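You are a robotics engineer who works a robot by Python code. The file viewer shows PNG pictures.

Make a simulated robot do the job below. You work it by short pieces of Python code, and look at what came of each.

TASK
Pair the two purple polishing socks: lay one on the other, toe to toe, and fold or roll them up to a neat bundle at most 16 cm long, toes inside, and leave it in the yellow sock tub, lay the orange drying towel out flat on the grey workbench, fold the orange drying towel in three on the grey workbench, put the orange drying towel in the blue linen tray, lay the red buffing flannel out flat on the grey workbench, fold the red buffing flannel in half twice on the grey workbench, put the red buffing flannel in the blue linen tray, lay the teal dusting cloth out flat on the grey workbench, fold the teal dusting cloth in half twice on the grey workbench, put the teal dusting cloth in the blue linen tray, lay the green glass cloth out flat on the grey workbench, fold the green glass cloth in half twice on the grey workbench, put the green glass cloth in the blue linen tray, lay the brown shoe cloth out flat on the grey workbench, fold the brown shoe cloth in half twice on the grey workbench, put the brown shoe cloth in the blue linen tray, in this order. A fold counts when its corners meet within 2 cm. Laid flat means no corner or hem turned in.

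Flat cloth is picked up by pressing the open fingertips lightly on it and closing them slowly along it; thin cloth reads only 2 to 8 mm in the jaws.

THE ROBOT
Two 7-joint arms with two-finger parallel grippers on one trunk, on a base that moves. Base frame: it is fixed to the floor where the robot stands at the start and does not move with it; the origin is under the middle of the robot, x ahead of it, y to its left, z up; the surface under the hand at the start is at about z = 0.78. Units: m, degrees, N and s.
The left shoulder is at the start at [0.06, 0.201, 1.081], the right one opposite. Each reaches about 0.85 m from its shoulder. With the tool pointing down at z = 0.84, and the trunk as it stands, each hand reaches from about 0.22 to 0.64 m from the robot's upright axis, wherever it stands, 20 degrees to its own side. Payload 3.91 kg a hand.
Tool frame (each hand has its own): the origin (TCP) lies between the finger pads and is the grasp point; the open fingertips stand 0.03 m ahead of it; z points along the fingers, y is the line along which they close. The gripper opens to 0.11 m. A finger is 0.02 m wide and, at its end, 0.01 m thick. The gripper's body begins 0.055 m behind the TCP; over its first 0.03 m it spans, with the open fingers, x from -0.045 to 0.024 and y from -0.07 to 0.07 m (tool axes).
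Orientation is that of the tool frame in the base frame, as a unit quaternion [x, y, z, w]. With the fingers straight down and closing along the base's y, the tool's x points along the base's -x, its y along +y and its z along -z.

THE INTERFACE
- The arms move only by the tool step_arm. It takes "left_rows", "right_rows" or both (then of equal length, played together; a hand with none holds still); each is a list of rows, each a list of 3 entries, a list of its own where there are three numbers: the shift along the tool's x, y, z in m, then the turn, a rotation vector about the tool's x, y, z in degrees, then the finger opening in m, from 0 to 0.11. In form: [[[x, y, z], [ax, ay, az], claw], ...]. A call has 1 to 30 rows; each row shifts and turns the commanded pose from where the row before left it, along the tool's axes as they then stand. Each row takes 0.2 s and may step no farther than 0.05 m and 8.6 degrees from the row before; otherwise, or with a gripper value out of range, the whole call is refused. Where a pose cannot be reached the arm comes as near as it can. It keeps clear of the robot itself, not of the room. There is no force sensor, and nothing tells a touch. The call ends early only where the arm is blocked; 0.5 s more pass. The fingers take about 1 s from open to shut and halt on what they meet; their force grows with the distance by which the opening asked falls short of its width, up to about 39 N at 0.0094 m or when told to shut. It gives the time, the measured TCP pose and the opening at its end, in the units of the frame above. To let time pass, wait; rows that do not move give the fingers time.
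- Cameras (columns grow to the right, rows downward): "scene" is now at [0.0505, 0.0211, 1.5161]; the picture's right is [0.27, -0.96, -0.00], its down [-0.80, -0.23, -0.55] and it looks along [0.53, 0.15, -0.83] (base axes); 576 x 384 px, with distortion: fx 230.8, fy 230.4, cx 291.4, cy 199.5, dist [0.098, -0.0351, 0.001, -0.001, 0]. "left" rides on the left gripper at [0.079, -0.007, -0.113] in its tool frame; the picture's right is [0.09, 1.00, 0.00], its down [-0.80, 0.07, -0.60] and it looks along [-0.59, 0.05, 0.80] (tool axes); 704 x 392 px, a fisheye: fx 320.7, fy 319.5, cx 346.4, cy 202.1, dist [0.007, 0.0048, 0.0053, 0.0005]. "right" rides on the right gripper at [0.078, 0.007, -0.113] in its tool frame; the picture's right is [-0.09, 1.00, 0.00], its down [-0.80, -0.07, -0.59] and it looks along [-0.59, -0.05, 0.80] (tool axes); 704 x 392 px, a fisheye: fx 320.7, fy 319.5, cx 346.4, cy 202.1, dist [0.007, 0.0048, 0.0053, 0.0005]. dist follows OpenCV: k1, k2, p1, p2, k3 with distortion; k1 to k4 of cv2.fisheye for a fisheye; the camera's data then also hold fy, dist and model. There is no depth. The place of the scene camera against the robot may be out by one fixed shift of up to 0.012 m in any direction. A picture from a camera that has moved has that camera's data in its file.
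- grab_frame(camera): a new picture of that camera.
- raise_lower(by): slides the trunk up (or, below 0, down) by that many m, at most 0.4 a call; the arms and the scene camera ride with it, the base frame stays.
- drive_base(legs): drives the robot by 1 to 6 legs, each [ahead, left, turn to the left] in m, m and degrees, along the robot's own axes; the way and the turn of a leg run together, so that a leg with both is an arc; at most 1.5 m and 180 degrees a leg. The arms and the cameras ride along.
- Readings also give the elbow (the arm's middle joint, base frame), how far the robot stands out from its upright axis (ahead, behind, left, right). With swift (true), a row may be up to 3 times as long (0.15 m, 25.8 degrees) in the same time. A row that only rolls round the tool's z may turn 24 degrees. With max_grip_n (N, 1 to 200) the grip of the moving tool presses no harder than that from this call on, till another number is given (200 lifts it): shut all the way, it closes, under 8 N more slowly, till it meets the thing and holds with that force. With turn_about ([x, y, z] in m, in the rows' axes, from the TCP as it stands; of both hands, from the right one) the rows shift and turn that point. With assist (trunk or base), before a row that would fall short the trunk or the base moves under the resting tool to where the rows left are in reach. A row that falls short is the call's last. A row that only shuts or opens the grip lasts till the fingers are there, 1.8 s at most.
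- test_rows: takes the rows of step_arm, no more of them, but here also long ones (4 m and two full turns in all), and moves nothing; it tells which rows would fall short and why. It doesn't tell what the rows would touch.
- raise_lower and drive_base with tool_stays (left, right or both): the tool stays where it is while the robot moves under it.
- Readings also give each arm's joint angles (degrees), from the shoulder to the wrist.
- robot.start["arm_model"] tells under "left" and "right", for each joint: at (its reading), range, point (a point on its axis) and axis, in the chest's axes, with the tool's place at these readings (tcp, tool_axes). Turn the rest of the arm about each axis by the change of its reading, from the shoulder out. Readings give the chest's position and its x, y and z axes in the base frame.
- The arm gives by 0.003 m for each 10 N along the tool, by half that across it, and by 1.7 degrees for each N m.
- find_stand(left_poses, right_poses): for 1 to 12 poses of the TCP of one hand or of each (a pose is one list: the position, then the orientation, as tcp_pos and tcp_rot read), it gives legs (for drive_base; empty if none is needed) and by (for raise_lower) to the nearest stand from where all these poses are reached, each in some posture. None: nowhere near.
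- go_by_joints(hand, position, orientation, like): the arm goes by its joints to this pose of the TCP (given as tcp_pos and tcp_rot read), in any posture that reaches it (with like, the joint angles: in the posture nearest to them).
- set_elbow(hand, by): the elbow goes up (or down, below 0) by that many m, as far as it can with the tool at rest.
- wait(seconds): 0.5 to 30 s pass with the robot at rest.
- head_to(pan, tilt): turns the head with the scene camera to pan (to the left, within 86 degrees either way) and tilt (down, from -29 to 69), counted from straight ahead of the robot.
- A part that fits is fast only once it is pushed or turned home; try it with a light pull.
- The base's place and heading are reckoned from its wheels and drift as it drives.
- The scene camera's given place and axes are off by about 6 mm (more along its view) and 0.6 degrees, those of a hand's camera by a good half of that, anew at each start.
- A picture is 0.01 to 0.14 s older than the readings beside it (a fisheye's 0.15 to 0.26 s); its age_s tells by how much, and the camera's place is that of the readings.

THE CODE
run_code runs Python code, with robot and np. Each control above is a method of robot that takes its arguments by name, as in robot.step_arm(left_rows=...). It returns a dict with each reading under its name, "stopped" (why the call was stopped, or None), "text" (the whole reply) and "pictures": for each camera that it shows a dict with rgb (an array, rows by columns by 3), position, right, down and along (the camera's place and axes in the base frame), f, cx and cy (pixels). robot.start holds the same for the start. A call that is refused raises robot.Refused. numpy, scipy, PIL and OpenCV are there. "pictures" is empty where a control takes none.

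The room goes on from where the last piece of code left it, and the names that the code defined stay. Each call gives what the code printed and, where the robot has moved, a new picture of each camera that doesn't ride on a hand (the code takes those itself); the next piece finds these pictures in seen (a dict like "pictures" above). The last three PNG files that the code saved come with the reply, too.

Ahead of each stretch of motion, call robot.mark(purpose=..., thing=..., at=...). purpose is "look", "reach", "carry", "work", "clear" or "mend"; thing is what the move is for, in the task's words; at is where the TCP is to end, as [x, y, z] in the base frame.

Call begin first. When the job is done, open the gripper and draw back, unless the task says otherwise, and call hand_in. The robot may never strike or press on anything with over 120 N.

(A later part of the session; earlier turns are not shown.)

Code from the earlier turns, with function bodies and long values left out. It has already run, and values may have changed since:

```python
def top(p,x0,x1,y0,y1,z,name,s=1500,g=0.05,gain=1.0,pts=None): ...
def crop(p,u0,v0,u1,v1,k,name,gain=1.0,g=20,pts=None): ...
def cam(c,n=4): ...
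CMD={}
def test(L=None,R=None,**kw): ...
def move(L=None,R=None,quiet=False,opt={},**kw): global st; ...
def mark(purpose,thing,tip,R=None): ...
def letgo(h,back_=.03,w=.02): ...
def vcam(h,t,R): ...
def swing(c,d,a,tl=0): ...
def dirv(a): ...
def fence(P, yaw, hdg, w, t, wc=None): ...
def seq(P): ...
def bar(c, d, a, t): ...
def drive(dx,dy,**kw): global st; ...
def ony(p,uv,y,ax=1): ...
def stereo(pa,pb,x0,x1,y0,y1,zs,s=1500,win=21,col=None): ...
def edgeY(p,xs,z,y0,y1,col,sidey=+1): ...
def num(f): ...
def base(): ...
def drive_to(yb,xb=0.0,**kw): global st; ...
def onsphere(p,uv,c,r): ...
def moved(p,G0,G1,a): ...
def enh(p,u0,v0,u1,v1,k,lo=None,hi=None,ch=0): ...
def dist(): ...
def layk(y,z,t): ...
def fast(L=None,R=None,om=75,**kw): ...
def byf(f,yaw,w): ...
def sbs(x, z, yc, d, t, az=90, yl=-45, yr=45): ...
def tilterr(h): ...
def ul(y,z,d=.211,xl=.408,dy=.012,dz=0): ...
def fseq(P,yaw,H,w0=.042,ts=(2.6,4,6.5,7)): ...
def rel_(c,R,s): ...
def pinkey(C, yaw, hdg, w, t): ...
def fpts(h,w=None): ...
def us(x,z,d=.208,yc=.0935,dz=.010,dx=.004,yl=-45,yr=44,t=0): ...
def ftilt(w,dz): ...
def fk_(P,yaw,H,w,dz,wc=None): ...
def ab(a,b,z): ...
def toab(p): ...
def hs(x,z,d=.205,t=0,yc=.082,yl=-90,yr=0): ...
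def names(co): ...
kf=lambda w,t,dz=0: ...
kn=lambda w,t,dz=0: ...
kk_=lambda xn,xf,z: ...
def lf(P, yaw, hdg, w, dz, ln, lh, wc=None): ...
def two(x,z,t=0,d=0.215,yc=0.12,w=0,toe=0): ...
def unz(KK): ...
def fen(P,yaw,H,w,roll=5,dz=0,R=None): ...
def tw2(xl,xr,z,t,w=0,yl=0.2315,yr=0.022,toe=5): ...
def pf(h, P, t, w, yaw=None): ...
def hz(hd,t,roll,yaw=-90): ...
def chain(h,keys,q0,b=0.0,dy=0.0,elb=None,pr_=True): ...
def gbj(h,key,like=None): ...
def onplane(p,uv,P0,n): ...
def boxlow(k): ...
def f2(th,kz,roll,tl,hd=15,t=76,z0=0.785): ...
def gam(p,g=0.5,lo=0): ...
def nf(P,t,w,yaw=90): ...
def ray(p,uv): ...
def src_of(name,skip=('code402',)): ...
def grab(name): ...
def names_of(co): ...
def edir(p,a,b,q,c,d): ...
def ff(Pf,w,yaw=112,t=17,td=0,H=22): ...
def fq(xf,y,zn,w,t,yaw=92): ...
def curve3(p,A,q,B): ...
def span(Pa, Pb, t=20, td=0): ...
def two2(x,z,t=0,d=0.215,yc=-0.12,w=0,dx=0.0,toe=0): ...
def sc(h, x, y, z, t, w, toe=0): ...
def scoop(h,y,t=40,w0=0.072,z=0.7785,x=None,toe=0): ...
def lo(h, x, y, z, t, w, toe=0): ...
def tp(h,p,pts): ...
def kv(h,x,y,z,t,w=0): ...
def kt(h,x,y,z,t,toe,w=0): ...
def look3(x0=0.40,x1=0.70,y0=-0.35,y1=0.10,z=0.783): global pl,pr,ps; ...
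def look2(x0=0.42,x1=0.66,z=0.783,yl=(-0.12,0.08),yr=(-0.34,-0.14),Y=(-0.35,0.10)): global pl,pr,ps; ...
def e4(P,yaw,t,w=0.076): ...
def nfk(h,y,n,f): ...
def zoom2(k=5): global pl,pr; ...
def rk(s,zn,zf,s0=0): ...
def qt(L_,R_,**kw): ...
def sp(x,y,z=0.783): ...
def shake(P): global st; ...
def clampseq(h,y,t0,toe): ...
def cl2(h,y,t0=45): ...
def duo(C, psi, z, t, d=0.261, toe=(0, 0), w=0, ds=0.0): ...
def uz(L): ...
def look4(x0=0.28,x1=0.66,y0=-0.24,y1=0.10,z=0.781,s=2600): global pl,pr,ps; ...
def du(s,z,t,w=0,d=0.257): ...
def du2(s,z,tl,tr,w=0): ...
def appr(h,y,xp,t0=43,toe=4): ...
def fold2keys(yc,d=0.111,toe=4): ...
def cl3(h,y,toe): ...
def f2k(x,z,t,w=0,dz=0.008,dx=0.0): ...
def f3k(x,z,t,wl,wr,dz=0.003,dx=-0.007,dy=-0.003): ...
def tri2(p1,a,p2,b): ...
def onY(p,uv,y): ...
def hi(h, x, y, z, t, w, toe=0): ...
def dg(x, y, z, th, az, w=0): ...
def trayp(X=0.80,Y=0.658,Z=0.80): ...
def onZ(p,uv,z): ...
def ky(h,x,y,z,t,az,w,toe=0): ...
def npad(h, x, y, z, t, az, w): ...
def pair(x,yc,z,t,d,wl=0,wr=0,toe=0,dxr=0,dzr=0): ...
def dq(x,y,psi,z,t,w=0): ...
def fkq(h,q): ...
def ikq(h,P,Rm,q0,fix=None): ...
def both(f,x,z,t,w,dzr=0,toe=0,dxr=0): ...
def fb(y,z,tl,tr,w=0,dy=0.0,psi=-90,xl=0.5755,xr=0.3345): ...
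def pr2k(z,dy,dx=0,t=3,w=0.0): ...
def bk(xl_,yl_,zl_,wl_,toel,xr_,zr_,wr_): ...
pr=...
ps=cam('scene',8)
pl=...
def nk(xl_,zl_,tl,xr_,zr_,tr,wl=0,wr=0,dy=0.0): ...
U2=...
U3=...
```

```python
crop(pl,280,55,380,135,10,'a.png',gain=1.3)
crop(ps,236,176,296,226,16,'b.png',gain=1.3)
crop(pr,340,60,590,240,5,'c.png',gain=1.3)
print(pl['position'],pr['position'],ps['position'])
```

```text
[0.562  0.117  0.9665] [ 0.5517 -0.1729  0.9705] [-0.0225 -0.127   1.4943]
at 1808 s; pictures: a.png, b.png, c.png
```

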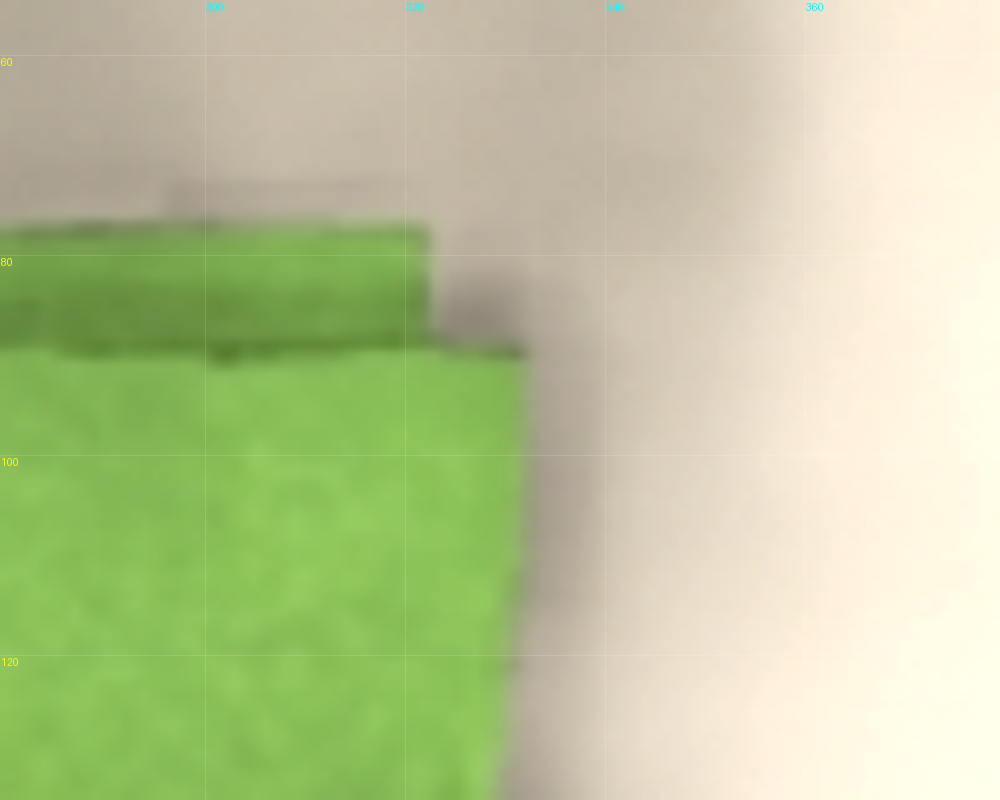

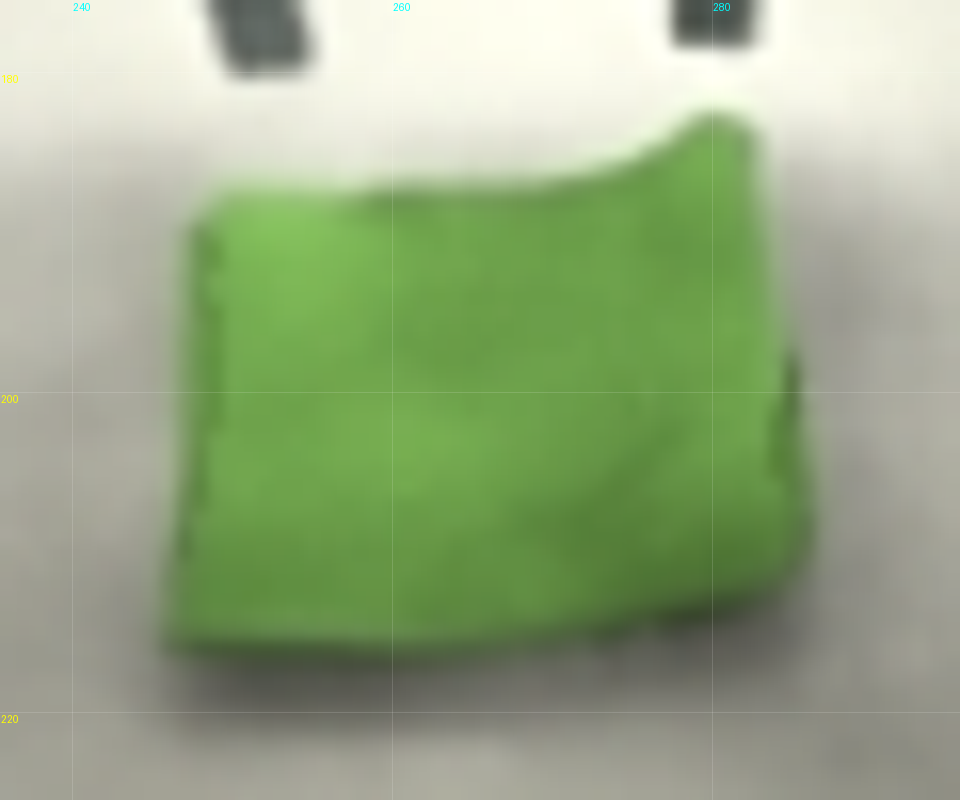

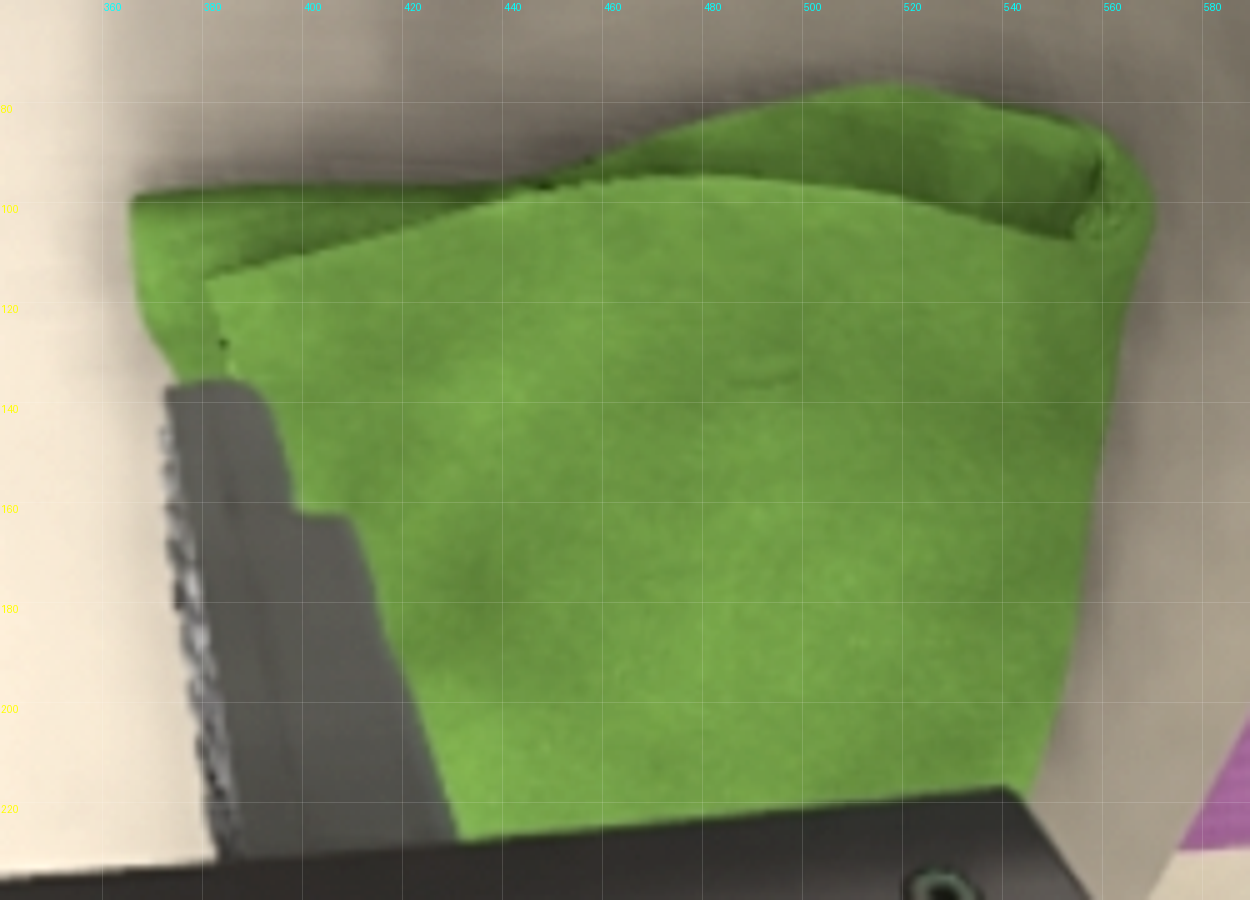

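```python
import linecache
ks=[k for k in linecache.cache if not k.startswith('/')]
print(len(ks),ks[:3],ks[-3:])
srcs=[(k,''.join(linecache.cache[k][2])) for k in ks if len(linecache.cache[k])==4]
idx=[i for i,(k,s) in enumerate(srcs) if 'teal dusting cloth' in s and 'move(' in s]
print(idx[-30:])
for i in idx[-16:]:
    print('-----',i); print(srcs[i][1][:900])
```

```text
651 ['code0', 'code1', 'code2'] ['code648', 'code649', 'code650']
[546, 548, 549, 551, 554, 555, 556, 557, 558, 561, 563, 566, 568, 569, 570, 571, 572, 573, 574, 575, 580, 581, 582, 583, 585, 588, 590, 592, 595, 650]
----- 570
KL=[lo('l',0.310,0.010,0.791,42,0.06,6)]
if test(KL,None):
    mark('mend','teal dusting cloth',KL[-1][0],KL[-1][1])
    r=move(KL,None,v=0.03)
    pl2=cam('left',8); pr2=cam('right',6)
    crop(pl2,200,30,520,230,4,'a.png',gain=1.4)
    crop(pr2,200,30,520,230,4,'b.png',gain=1.2)

----- 571
KL=[lo('l',0.310,0.010,0.793,42,0.032,6),lo('l',0.3075,0.010,0.798,42,0.015,6)]
if test(KL,None):
    mark('mend','teal dusting cloth',KL[-1][0],KL[-1][1])
    r=move(KL,None,v=0.02)
    pl2=cam('left',8); pr2=cam('right',6)
    crop(pl2,240,50,480,230,5,'a.png',gain=1.4)
    crop(pr2,260,100,460,260,5,'b.png',gain=1.2)

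----- 572
KL=[lo('l',0.3085,0.010,0.799,42,0.007,6),lo('l',0.309,0.010,0.800,42,0.0,6)]
mark('mend','teal dusting cloth',KL[-1][0],KL[-1][1])
r=move(KL,None,v=0.015)
pl2=cam('left',8); pr2=cam('right',6)
crop(pl2,240,50,480,230,5,'a.png',gain=1.4)
crop(pr2,260,100,460,260,5,'b.png',gain=1.2)

----- 573
KL=[kt('l',0.325,0.010,0.825,38,6,0),kt('l',0.365,0.008,0.868,30,6,0)]
if test(KL,None):
    mark('mend','teal dusting cloth',KL[-1][0],KL[-1][1])
    r=move(KL,None,v=0.06)
    look4(0.28,0.54,-0.14,0.1,z=0.784,s=3200)
    crop(pr,200,20,480,240,4,'a.png',gain=1.2)

----- 574
KL=[kt('l',0.357,0.012,0.838,35,6,0),kt('l',0.343,0.016,0.812,40,6,0),kt('l',0.336,0.0165,0.799,42,6,0)]
if test(KL,None):
    mark('mend','teal dusting cloth',KL[-1][0],KL[-1][1])
    r=move(KL,None,v=0.05)
    look4(0.28,0.54,-0.14,0.1,z=0.784,s=3200)
    crop(pl,240,30,500,230,4,'a.png',gain=1.3)

----- 575
K1=[kt('l',0.333,0.012,0.798,42,6,0)]
K2=[lo('l',0.331,0.012,0.797,42,0.014,6),lo('l',0.315,0.012,0.797,42,0.016,6),lo('l',0.296,0.012,0.799,42,0.02,6)]
if test(K1+K2,None):
    mark('mend','teal dusting cloth',K2[-1][0],K2[-1][1])
    r=move(K1,None,v=0.03,quiet=True); r=move(K2,None,v=0.04)
    pl=cam('left',8); pr=cam('right',6)
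    crop(pl,260,30,520,230,4,'a.png',gain=1.3)
    top(pr,0.28,0.50,-0.14,0.08,0.784,'b.png',s=4000,g=0.02,gain=1.2)

----- 580
t=42
K1=[lo('l',0.283,0.010,0.775,t,0.06,6),hi('l',0.365,0.008,0.803,t,0.095,3),hi('l',0.388,0.008,0.792,t,0.095,0)]
K2=[hi('l',0.388,0.008,0.7825,t,0.095,0)]
K3=[hi('l',0.368,0.008,0.7825,t,0.095,0)]
K4=[lo('l',0.298,0.008,0.727,t,0.106,0)]
mark('reach','teal dusting cloth',K2[-1][0],K2[-1][1])
move(K1,None,v=0.10,quiet=True); move(K2,None,v=0.03)
mark('work','teal dusting cloth',K3[-1][0],K3[-1][1])
move(K3,None,v=0.03,quiet=True); move(K4,None,v=0.05)
pl=cam('left',8); pr=cam('right',6)
crop(pl,220,30,540,250,4,'a.png',gain=1.3)
top(pr,0.27,0.49,-0.14,0.08,0.784,'b.png',s=4000,g=0.02,gain=1.2)

----- 581
K5=[lo('l',0.315,0.008,0.720,t,0.11,0),lo('l',0.328,0.008,0.722,t,0.11,0),lo('l',0.320,0.008,0.737,t,0.10,0),lo('l',0.317,0.008,0.754,t,0.085,0),lo('l',0.320,0.008,0.771,t,0.06,0),lo('l',0.328,0.008,0.787,t,0.035,0)]
if test(K5,None):
    mark('reach','teal dusting cloth',K5[-1][0],K5[-1][1])
    move(K5,None,v=0.04)
    pl=cam('left',8); pr=cam('right',6)
    crop(pl,220,30,540,250,4,'a.png',gain=1.3)
    crop(pr,220,30,480,250,4,'b.png',gain=1.2)

----- 582
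K6=[lo('l',0.329,0.008,0.790,t,0.014,0),lo('l',0.331,0.008,0.793,t,0.0,0)]
mark('reach','teal dusting cloth',K6[-1][0],K6[-1][1])
move(K6,None,v=0.025)
pl=cam('left',6); pr=cam('right',6)
crop(pl,220,30,540,250,4,'a.png',gain=1.3)
crop(pr,220,30,480,250,4,'b.png',gain=1.2)
print(base(), drive_to.__code__.co_varnames[:drive_to.__code__.co_argcount], drive_to.__defaults__)

----- 583
KL=[kt('l',0.345,0.008,0.825,44,0,0),kt('l',0.385,0.015,0.878,48,0,0),kt('l',0.43,0.04,0.93,52,0,0),kt('l',0.47,0.07,0.985,55,0,0)]
KR=[kt('r',0.30,-0.12,0.89,18,4,0.04),kt('r',0.30,-0.18,0.91,18,2,0.04),kt('r',0.31,-0.24,0.93,18,0,0.04),kt('r',0.32,-0.28,0.94,18,0,0.04)]
if test(KL,KR):
    mark('carry','teal dusting cloth',KL[-1][0],KL[-1][1])
    move(KL,KR,v=0.10)
    pl=cam('left',6); ps=cam('scene',6)
    crop(pl,150,0,600,260,3,'a.png',gain=1.3)
    u,v=np.ravel(proj(ps,V(0.48,0.03,0.93))); crop(ps,int(u)-45,int(v)-40,int(u)+45,int(v)+40,10,'b.png',gain=1.3)

----- 585
KL=[dg(0.50,0.09,0.99,78,-45)]
mark('carry','teal dusting cloth',KL[-1][0],KL[-1][1])
move(KL,None,v=0.10,om=25)
robot.wait(seconds=0.6)
pl=cam('left',6); ps=cam('scene',6); pr=cam('right',6)
crop(pl,150,0,600,260,3,'a.png',gain=1.3)
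u,v=np.ravel(proj(ps,V(0.50,0.08,0.93))); crop(ps,int(u)-45,int(v)-40,int(u)+45,int(v)+40,10,'b.png',gain=1.3)
big(pr,2,'c.png') if False else None

----- 588
TP=trayp()
if test(TP,None):
    mark('carry','teal dusting cloth',TP[-1][0],TP[-1][1])
    move(TP[:2],None,v=0.13)
    robot.wait(seconds=0.5)
    ps=cam('scene',8); pl=cam('left',6)
    u,v=np.ravel(proj(ps,V(0.83,0.55,0.88))); crop(ps,int(u)-55,int(v)-45,int(u)+55,int(v)+40,9,'a.png',gain=1.4)
    crop(pl,60,0,660,300,2,'b.png',gain=1.3)

----- 590
TP=[dg(0.868,0.542,0.957,62,-47),dg(0.858,0.546,0.912,60,-45),dg(0.845,0.595,0.878,55,-32),dg(0.822,0.638,0.845,55,-13),dg(0.792,0.660,0.823,58,0)]
if test(TP,None):
    mark('carry','teal dusting cloth',TP[-1][0],TP[-1][1])
    move(TP[:3],None,v=0.07,om=20)
    ps=cam('scene',8); pl=cam('left',6)
    u,v=np.ravel(proj(ps,V(0.83,0.55,0.84))); crop(ps,int(u)-55,int(v)-45,int(u)+55,int(v)+40,9,'a.png',gain=1.4)
    crop(pl,60,0,660,300,2,'b.png',gain=1.3)

----- 592
K1=[kt('l',0.789,0.657,0.816,30,0,0)]
K2=[kt('l',0.789,0.657,0.818,30,0,0.016),kt('l',0.772,0.657,0.823,28,0,0.017),kt('l',0.760,0.657,0.842,28,0,0.018),kt('l',0.745,0.655,0.885,30,0,0.03)]
if test(K1+K2,None):
    move(K1,None,v=0.04,quiet=True)
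    mark('clear','teal dusting cloth',K2[-1][0],K2[-1][1])
    move(K2,None,v=0.05)
    robot.wait(seconds=0.5)
    ps=cam('scene',8); pl=cam('left',8)
    u,v=np.ravel(proj(ps,V(0.83,0.55,0.84))); crop(ps,int(u)-55,int(v)-45,int(u)+55,int(v)+40,9,'a.png',gain=1.4)
    crop(pl,260,30,520,230,5,'b.png',gain=1.8)

----- 595
KL=[kt('l',0.70,0.62,0.94,28,0,0.04),kt('l',0.58,0.50,0.97,15,0,0.046),kt('l',0.48,0.42,0.97,5,0,0.046)]
if test(KL,None):
    mark('clear','teal dusting cloth',KL[-1][0],KL[-1][1])
    move(KL,None,v=0.22)
    mark('reach','green glass cloth',V(0.48,-0.21,0.97),KL[-1][1])
    r=drive_to(-0.33,xb=0.005); sync()
    ps=cam('scene',10)
    top(ps,0.55,0.90,-0.88,-0.40,0.79,'a.png',s=2400,g=0.05,gain=1.3)

----- 650
import linecache
ks=[k for k in linecache.cache if not k.startswith('/')]
print(len(ks),ks[:3],ks[-3:])
srcs=[(k,''.join(linecache.cache[k][2])) for k in ks if len(linecache.cache[k])==4]
idx=[i for i,(k,s) in enumerate(srcs) if 'teal dusting cloth' in s and 'move(' in s]
print(idx[-30:])
for i in idx[-16:]:
    print('-----',i); print(srcs[i][1][:900])
at 1808 s; pictures: none, as the robot has not moved
```

```python
idx=[i for i,(k,s) in enumerate(srcs) if 'move(' in s and 'linecache' not in s]
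def show(a,b,n=800):
    for i in idx:
        if a<=i<=b:
            s=srcs[i][1]
            s='\n'.join(l for l in s.split('\n') if not l.strip().startswith(('crop(','top(','side(','pl=','ps=','pr=','look4','u,v','robot.wait','print(','mark(')) and l.strip())
            print('--',i); print(s[:n])
show(548,558,520)
```

```text
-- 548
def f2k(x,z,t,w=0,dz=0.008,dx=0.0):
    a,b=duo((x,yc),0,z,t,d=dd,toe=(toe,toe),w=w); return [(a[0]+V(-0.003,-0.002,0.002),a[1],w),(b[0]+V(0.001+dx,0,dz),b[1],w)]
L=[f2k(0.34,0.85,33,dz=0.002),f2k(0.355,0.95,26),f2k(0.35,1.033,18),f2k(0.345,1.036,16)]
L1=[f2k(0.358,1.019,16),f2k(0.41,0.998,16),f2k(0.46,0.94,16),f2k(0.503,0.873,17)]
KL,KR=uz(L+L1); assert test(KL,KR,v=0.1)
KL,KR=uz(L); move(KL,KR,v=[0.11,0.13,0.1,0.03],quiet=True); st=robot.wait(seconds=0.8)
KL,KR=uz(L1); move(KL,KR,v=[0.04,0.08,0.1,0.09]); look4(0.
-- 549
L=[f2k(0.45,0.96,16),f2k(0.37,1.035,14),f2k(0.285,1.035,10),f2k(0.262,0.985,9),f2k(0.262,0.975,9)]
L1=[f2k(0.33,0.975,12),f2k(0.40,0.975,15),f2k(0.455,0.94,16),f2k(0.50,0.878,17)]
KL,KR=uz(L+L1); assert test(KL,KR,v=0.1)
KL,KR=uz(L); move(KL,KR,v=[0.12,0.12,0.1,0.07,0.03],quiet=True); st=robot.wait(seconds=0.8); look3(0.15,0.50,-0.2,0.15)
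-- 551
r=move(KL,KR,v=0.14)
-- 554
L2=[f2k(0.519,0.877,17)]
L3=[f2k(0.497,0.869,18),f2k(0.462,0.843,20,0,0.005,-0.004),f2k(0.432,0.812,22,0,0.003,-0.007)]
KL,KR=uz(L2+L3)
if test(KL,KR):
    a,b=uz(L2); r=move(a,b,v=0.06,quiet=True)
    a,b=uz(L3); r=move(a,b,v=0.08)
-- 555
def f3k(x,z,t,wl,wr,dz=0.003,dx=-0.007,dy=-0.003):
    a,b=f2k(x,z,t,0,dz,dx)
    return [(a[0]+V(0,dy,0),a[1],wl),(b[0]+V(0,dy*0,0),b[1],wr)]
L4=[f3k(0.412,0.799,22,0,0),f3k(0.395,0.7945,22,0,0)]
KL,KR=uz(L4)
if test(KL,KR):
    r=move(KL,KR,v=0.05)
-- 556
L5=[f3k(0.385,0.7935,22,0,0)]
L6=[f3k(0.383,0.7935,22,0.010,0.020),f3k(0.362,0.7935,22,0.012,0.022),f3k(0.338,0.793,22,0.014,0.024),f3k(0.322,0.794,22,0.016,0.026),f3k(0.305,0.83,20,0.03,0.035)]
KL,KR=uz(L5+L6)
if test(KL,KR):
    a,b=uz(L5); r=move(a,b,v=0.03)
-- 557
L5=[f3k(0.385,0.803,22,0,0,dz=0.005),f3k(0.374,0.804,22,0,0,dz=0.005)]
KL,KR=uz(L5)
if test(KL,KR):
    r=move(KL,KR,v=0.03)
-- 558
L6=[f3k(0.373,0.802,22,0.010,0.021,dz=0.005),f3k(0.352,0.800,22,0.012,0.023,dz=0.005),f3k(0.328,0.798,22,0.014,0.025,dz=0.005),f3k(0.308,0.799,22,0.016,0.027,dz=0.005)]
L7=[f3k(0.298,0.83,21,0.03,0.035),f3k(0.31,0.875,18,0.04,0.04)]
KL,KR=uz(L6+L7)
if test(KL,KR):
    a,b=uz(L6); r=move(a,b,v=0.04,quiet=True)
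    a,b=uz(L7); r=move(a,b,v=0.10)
at 1808 s; pictures: none, as the robot has not moved
```

```python
show(596,612,700)
```

```text
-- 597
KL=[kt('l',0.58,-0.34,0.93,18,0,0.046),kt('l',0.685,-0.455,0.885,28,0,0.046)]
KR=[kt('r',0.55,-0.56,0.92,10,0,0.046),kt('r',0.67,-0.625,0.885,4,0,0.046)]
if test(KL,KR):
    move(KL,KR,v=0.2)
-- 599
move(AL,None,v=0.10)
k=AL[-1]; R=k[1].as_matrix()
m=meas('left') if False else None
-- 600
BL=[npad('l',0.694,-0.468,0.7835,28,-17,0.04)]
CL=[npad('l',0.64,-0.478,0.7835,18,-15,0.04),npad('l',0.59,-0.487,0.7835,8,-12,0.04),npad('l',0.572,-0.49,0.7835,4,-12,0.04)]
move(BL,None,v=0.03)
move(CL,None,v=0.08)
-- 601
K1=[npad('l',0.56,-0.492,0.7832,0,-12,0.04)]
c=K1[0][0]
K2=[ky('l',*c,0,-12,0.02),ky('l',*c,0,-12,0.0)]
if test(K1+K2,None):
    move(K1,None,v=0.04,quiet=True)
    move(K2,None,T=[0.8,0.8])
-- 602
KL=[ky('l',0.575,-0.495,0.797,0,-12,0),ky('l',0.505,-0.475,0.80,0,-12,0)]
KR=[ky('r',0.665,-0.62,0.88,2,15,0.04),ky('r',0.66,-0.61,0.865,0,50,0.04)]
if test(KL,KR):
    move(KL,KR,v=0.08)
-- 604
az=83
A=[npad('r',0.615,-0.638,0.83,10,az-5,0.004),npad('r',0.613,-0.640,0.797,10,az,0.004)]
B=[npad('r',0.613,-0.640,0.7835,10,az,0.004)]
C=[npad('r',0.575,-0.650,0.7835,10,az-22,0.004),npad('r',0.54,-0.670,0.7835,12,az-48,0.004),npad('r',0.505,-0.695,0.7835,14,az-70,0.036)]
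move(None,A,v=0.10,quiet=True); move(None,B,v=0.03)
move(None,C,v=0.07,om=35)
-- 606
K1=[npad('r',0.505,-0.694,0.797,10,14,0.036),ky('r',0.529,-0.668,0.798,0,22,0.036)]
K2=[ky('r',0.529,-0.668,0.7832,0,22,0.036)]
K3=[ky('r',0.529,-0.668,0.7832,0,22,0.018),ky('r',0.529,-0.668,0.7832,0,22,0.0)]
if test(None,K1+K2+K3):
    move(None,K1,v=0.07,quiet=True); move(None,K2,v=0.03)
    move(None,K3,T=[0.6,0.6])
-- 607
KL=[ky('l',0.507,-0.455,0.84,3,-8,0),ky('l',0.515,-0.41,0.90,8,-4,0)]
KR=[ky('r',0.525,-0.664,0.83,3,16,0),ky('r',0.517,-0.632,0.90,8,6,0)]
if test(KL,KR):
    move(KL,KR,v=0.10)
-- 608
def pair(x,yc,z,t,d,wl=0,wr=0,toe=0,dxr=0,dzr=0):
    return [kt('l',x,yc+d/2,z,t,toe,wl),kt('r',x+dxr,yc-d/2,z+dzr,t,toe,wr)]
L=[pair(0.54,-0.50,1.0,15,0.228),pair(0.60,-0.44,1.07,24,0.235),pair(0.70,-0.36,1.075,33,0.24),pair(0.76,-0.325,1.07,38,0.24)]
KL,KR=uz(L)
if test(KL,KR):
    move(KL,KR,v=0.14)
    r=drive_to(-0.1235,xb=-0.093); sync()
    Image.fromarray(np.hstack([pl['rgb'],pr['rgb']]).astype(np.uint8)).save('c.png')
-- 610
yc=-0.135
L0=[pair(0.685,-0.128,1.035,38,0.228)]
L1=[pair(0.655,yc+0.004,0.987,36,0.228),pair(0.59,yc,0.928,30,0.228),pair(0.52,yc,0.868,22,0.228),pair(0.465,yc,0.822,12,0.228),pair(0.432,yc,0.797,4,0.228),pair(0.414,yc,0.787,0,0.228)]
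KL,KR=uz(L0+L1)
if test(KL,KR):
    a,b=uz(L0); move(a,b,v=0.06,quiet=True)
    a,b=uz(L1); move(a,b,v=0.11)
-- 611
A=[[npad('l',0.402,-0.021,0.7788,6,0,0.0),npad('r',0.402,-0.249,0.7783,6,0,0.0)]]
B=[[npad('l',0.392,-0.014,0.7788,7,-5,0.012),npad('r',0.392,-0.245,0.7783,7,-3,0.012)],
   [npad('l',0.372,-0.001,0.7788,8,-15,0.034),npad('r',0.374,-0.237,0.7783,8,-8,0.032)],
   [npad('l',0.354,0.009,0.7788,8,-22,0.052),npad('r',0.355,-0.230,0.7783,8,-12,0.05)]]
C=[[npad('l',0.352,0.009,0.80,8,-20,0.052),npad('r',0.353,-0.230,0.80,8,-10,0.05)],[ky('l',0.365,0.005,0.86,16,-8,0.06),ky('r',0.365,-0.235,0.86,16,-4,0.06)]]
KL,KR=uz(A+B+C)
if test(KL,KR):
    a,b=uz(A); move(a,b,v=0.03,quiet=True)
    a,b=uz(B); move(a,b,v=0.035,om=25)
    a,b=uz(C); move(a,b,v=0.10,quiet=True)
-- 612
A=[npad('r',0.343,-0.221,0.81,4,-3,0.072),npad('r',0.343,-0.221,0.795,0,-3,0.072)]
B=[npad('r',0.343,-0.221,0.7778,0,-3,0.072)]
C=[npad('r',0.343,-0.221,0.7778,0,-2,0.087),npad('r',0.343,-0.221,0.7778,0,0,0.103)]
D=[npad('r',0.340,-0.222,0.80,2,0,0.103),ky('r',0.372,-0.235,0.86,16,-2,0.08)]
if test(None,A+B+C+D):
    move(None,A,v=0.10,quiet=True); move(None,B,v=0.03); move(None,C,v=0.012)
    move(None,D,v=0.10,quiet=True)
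at 1808 s; pictures: none, as the robot has not moved
```

```python
A=[ky('l',0.538,0.008,0.845,-2,-35,0.035),ky('l',0.513,-0.022,0.825,0,-78,0.04),ky('l',0.5105,-0.025,0.80,0,-84,0.04)]
AR=[kt('r',0.51,-0.18,0.875,8,4,0.04),kt('r',0.42,-0.22,0.90,12,4,0.04),kt('r',0.36,-0.22,0.90,14,4,0.04)]
B=[ky('l',0.5105,-0.025,0.7815,0,-84,0.04)]
C=[ky('l',0.485,-0.018,0.7815,0,-56,0.04),ky('l',0.455,-0.006,0.7815,0,-28,0.04),ky('l',0.42,0.006,0.7815,0,-4,0.04),ky('l',0.405,0.010,0.7815,0,0,0.04)]
print(qt(A+B+C,AR+[AR[-1]]*5))
if qt(A+B+C,AR+[AR[-1]]*5)[0]:
    mark('reach','green glass cloth',B[-1][0],B[-1][1])
    move(A,AR,v=0.14,om=45,quiet=True); move(B,None,v=0.03)
    mark('carry','green glass cloth',C[-1][0],C[-1][1])
    move(C,None,v=0.05,om=30)
    robot.wait(seconds=0.5)
    look4(0.28,0.56,-0.16,0.11,z=0.783,s=3000)
```

```text
(True, 'test 30 every row is in reach\n')
t 1813.2 rows 5
left tip [ 0.5129 -0.0262  0.7833] err mm [ 2.4 -1.2  1.8] deg 0.3 w 0.0392 q [14.7, 82.6, 55.0, 61.4, -80.5, 77.5, -131.4] elb [0.29 0.18 1.09]
t 1817.0 rows 17
left tip [0.4089 0.0087 0.7829] err mm [ 3.9 -1.3  1.4] deg 0.4 w 0.0392 q [25.6, 70.3, 50.3, 92.5, -79.9, 68.3, -33.2] elb [0.25 0.26 1.13]
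at 1818 s; pictures: scene, a.png, b.png, c.png
```

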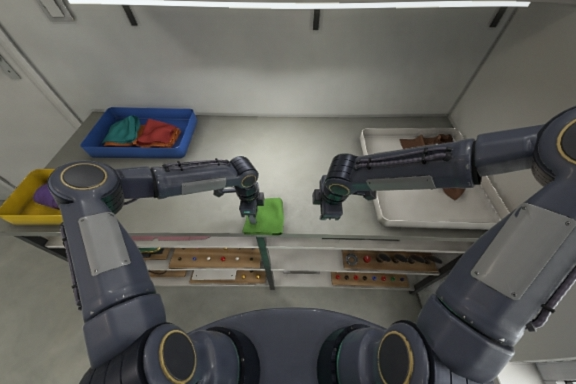

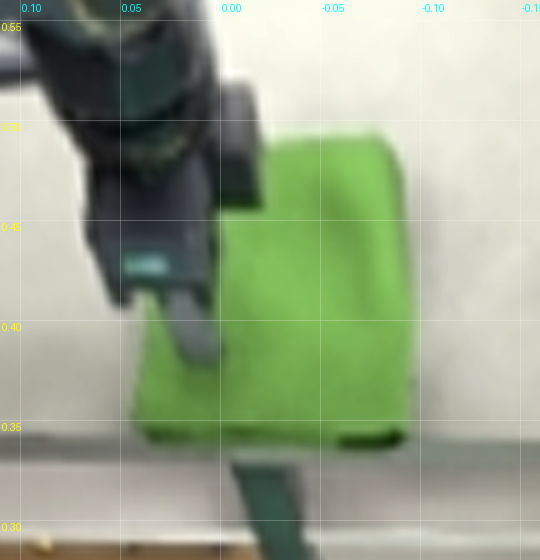

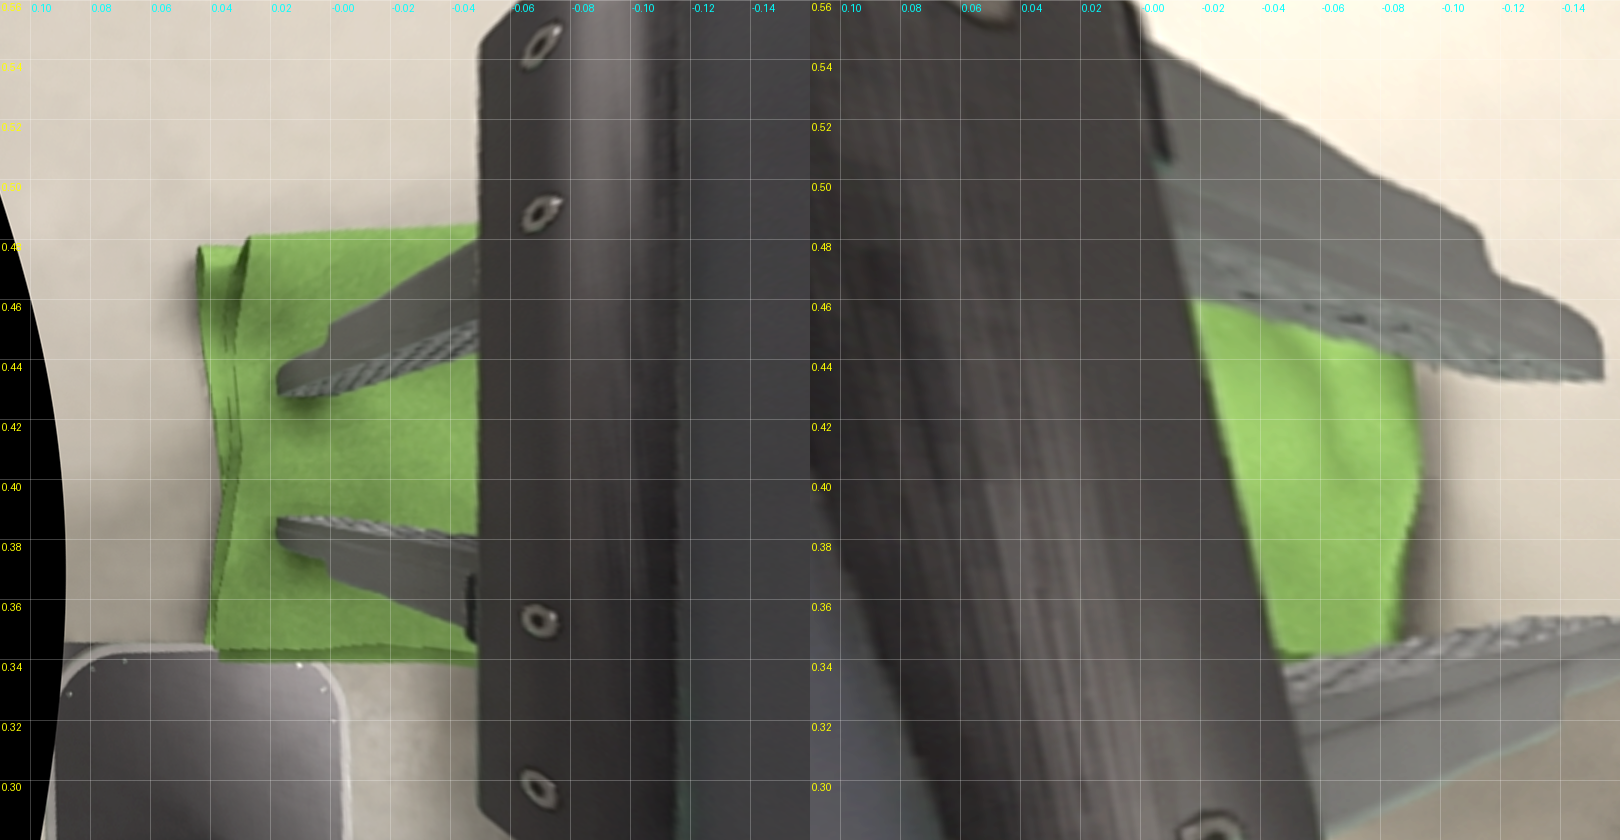

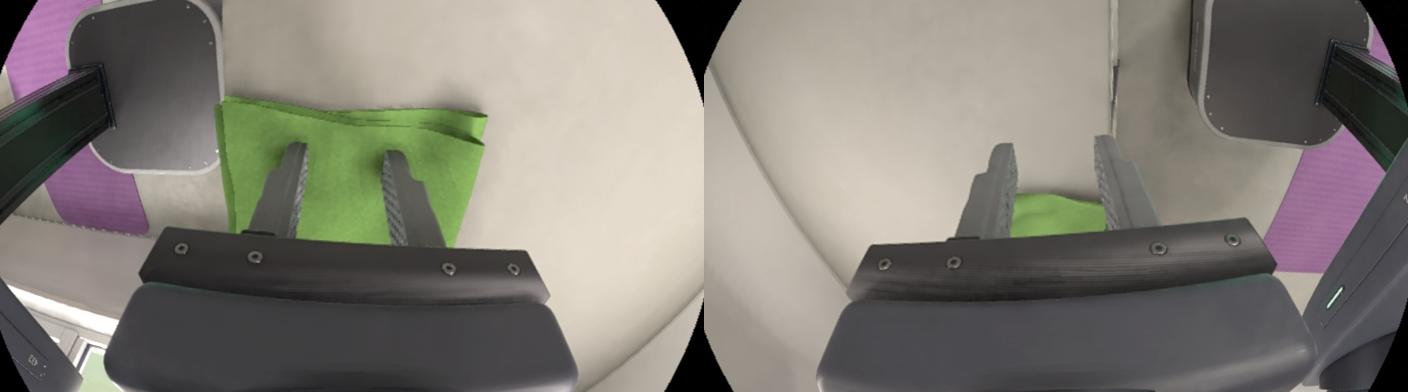

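```python
t=41; yl=0.011
C=[ky('l',0.381,0.010,0.7815,0,0,0.04)]
K=[ky('l',0.381,0.010,0.805,0,0,0.04),lo('l',0.325,yl,0.815,15,0.05),lo('l',0.290,yl,0.80,30,0.07),lo('l',0.287,yl,0.762,t,0.085),lo('l',0.303,yl,0.739,t,0.094),lo('l',0.328,yl,0.738,t,0.094)]
E=[lo('l',0.3275,yl,0.757,t,0.07),lo('l',0.329,yl,0.773,t,0.048),lo('l',0.334,yl,0.787,t,0.03)]
if test(C+K+E,None):
    move(C,None,v=0.04,quiet=True)
    mark('reach','green glass cloth',E[-1][0],E[-1][1])
    move(K,None,v=0.09,om=35)
    robot.wait(seconds=0.5)
    pl=cam('left',8); ps=cam('scene',6)
    crop(pl,220,30,540,250,4,'a.png',gain=1.3)
    top(pl,0.28,0.50,-0.10,0.08,0.783,'b.png',s=4000,g=0.02,gain=1.2)
```

```text
test 15 every row is in reach
t 1821.6 rows 12
left tip [0.3655 0.012  0.7701] err mm [2.1 1.  1.2] deg 0.3 w 0.0942 q [30.2, 72.4, 36.0, 128.3, -152.7, 69.8, 26.7] elb [0.24 0.27 1.12]
at 1822 s; pictures: scene, a.png, b.png
```

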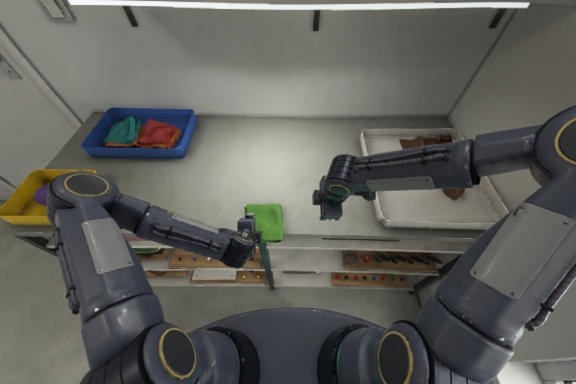

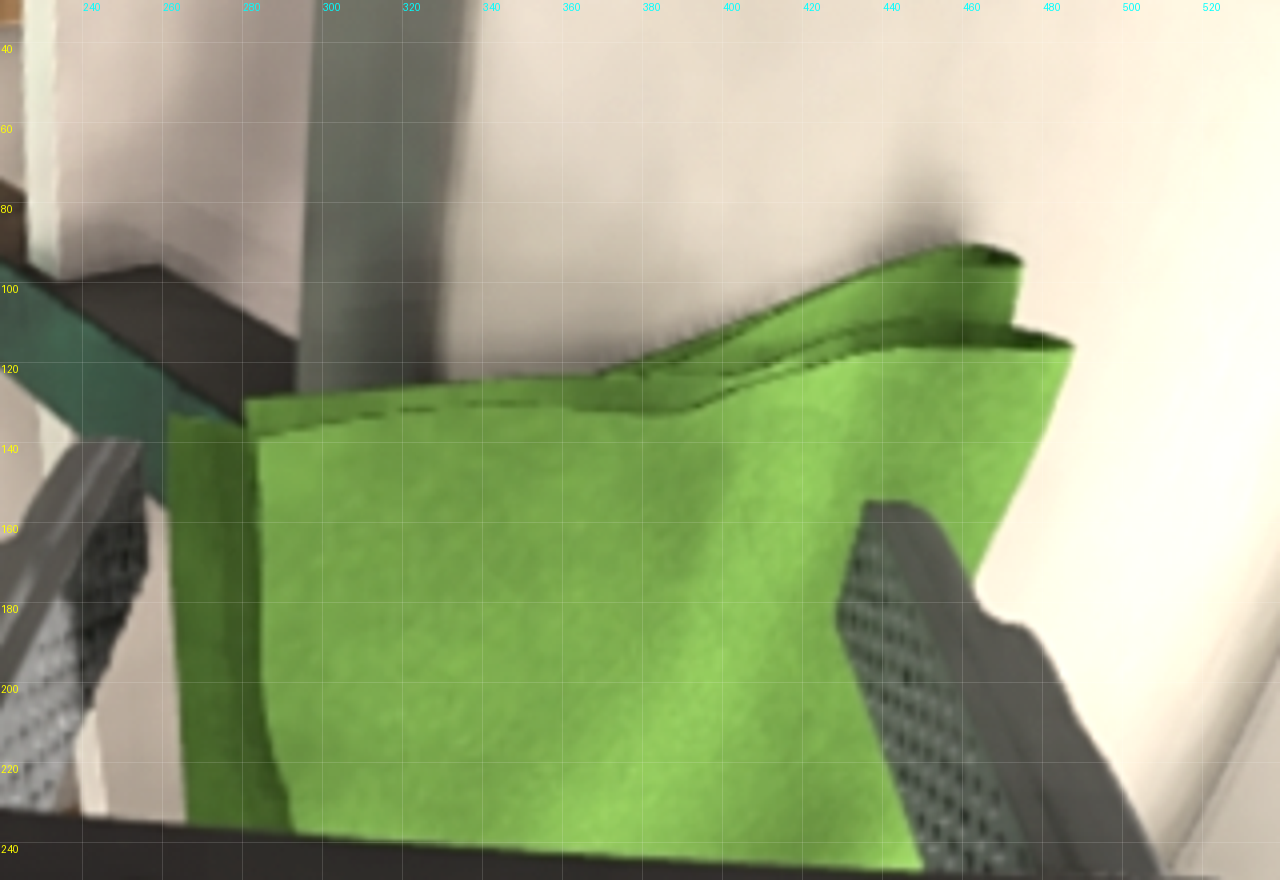

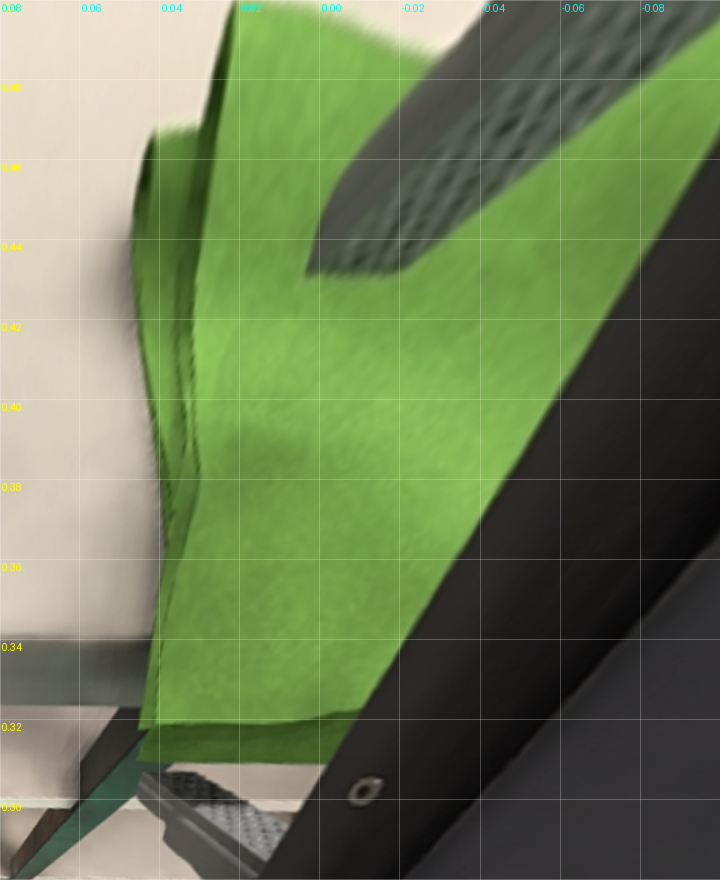

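```python
E=[lo('l',0.3285,yl,0.757,t,0.07),lo('l',0.330,yl,0.773,t,0.048),lo('l',0.335,yl,0.787,t,0.03)]
move(E,None,v=0.04)
robot.wait(seconds=0.5)
pl=cam('left',8)
crop(pl,240,50,500,250,5,'a.png',gain=1.3)
```

```text
t 1823.8 rows 6
left tip [0.3491 0.0119 0.7987] err mm [2.7 0.9 1.8] deg 0.3 w 0.0305 q [30.3, 69.4, 38.9, 133.2, -149.6, 72.4, 27.1] elb [0.24 0.28 1.14]
at 1824 s; pictures: scene, a.png
```

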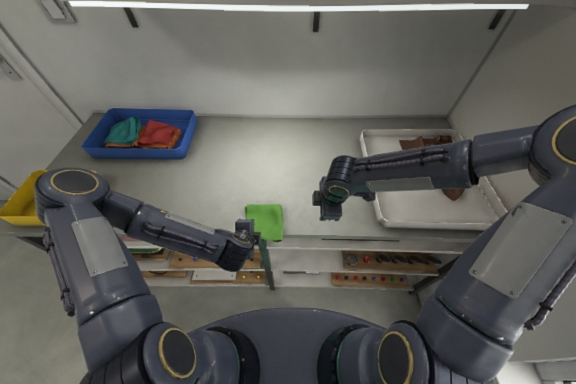

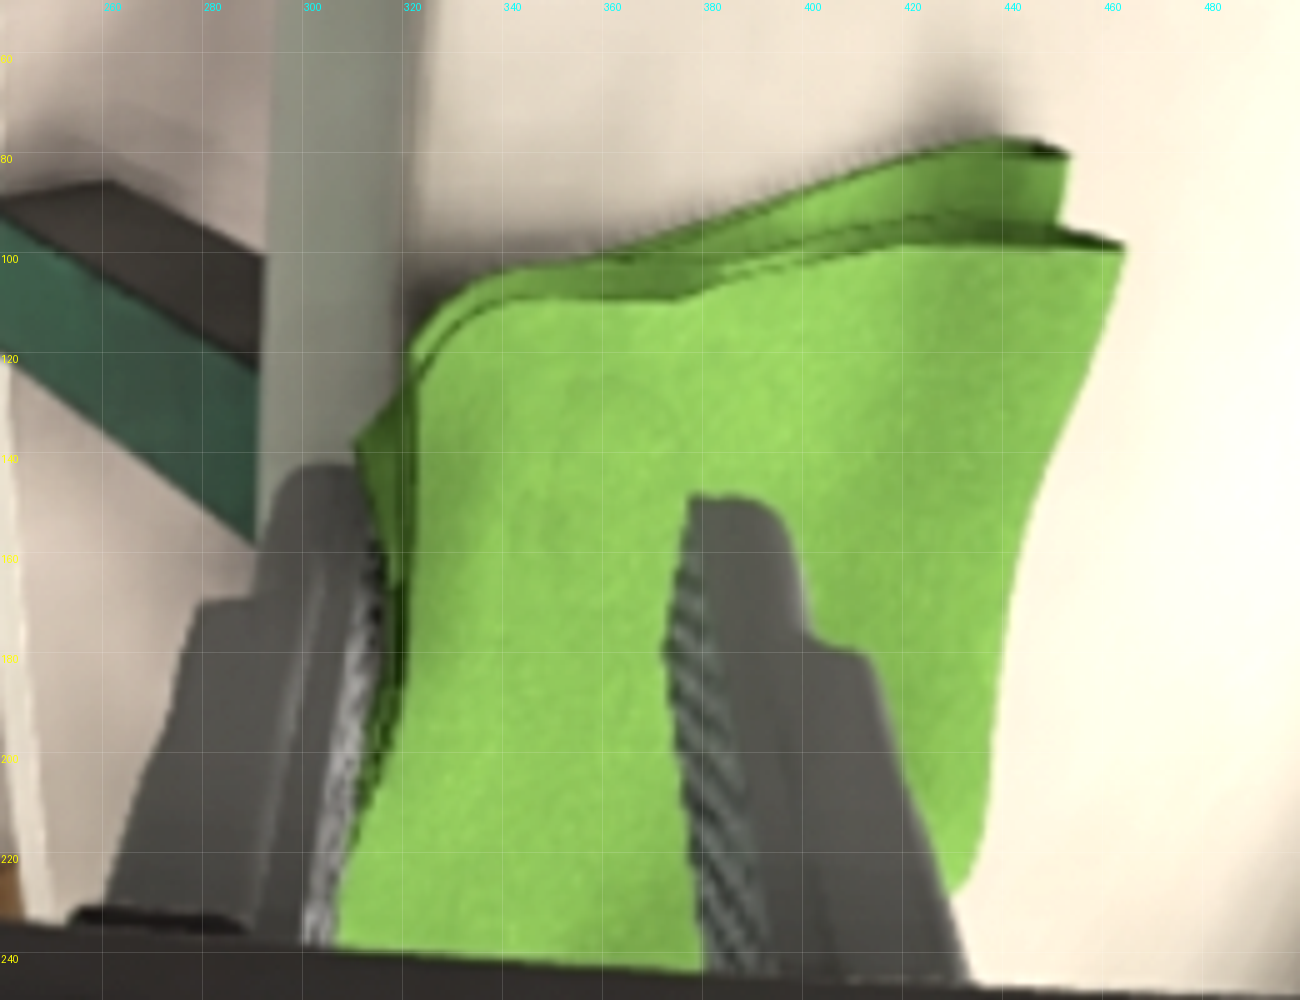

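```python
F=[lo('l',0.336,yl,0.789,t,0.012),lo('l',0.337,yl,0.791,t,0.0)]
move(F,None,v=0.02)
robot.wait(seconds=0.5)
pl=cam('left',8); ps=cam('scene',8)
crop(pl,240,50,500,250,5,'a.png',gain=1.3)
top(ps,0.66,1.0,0.30,0.75,0.805,'b.png',s=2400,g=0.05,gain=1.5)
show(586,589,500)
```

```text
t 1825.3 rows 4
left tip [0.3389 0.0109 0.7917] err mm [ 1.9 -0.1  0.7] deg 0.2 w 0.0032 q [30.5, 70.7, 37.8, 134.3, -151.6, 74.1, 28.4] elb [0.24 0.28 1.13]
-- 588
TP=trayp()
if test(TP,None):
    move(TP[:2],None,v=0.13)
at 1826 s; pictures: scene, a.png, b.png
```

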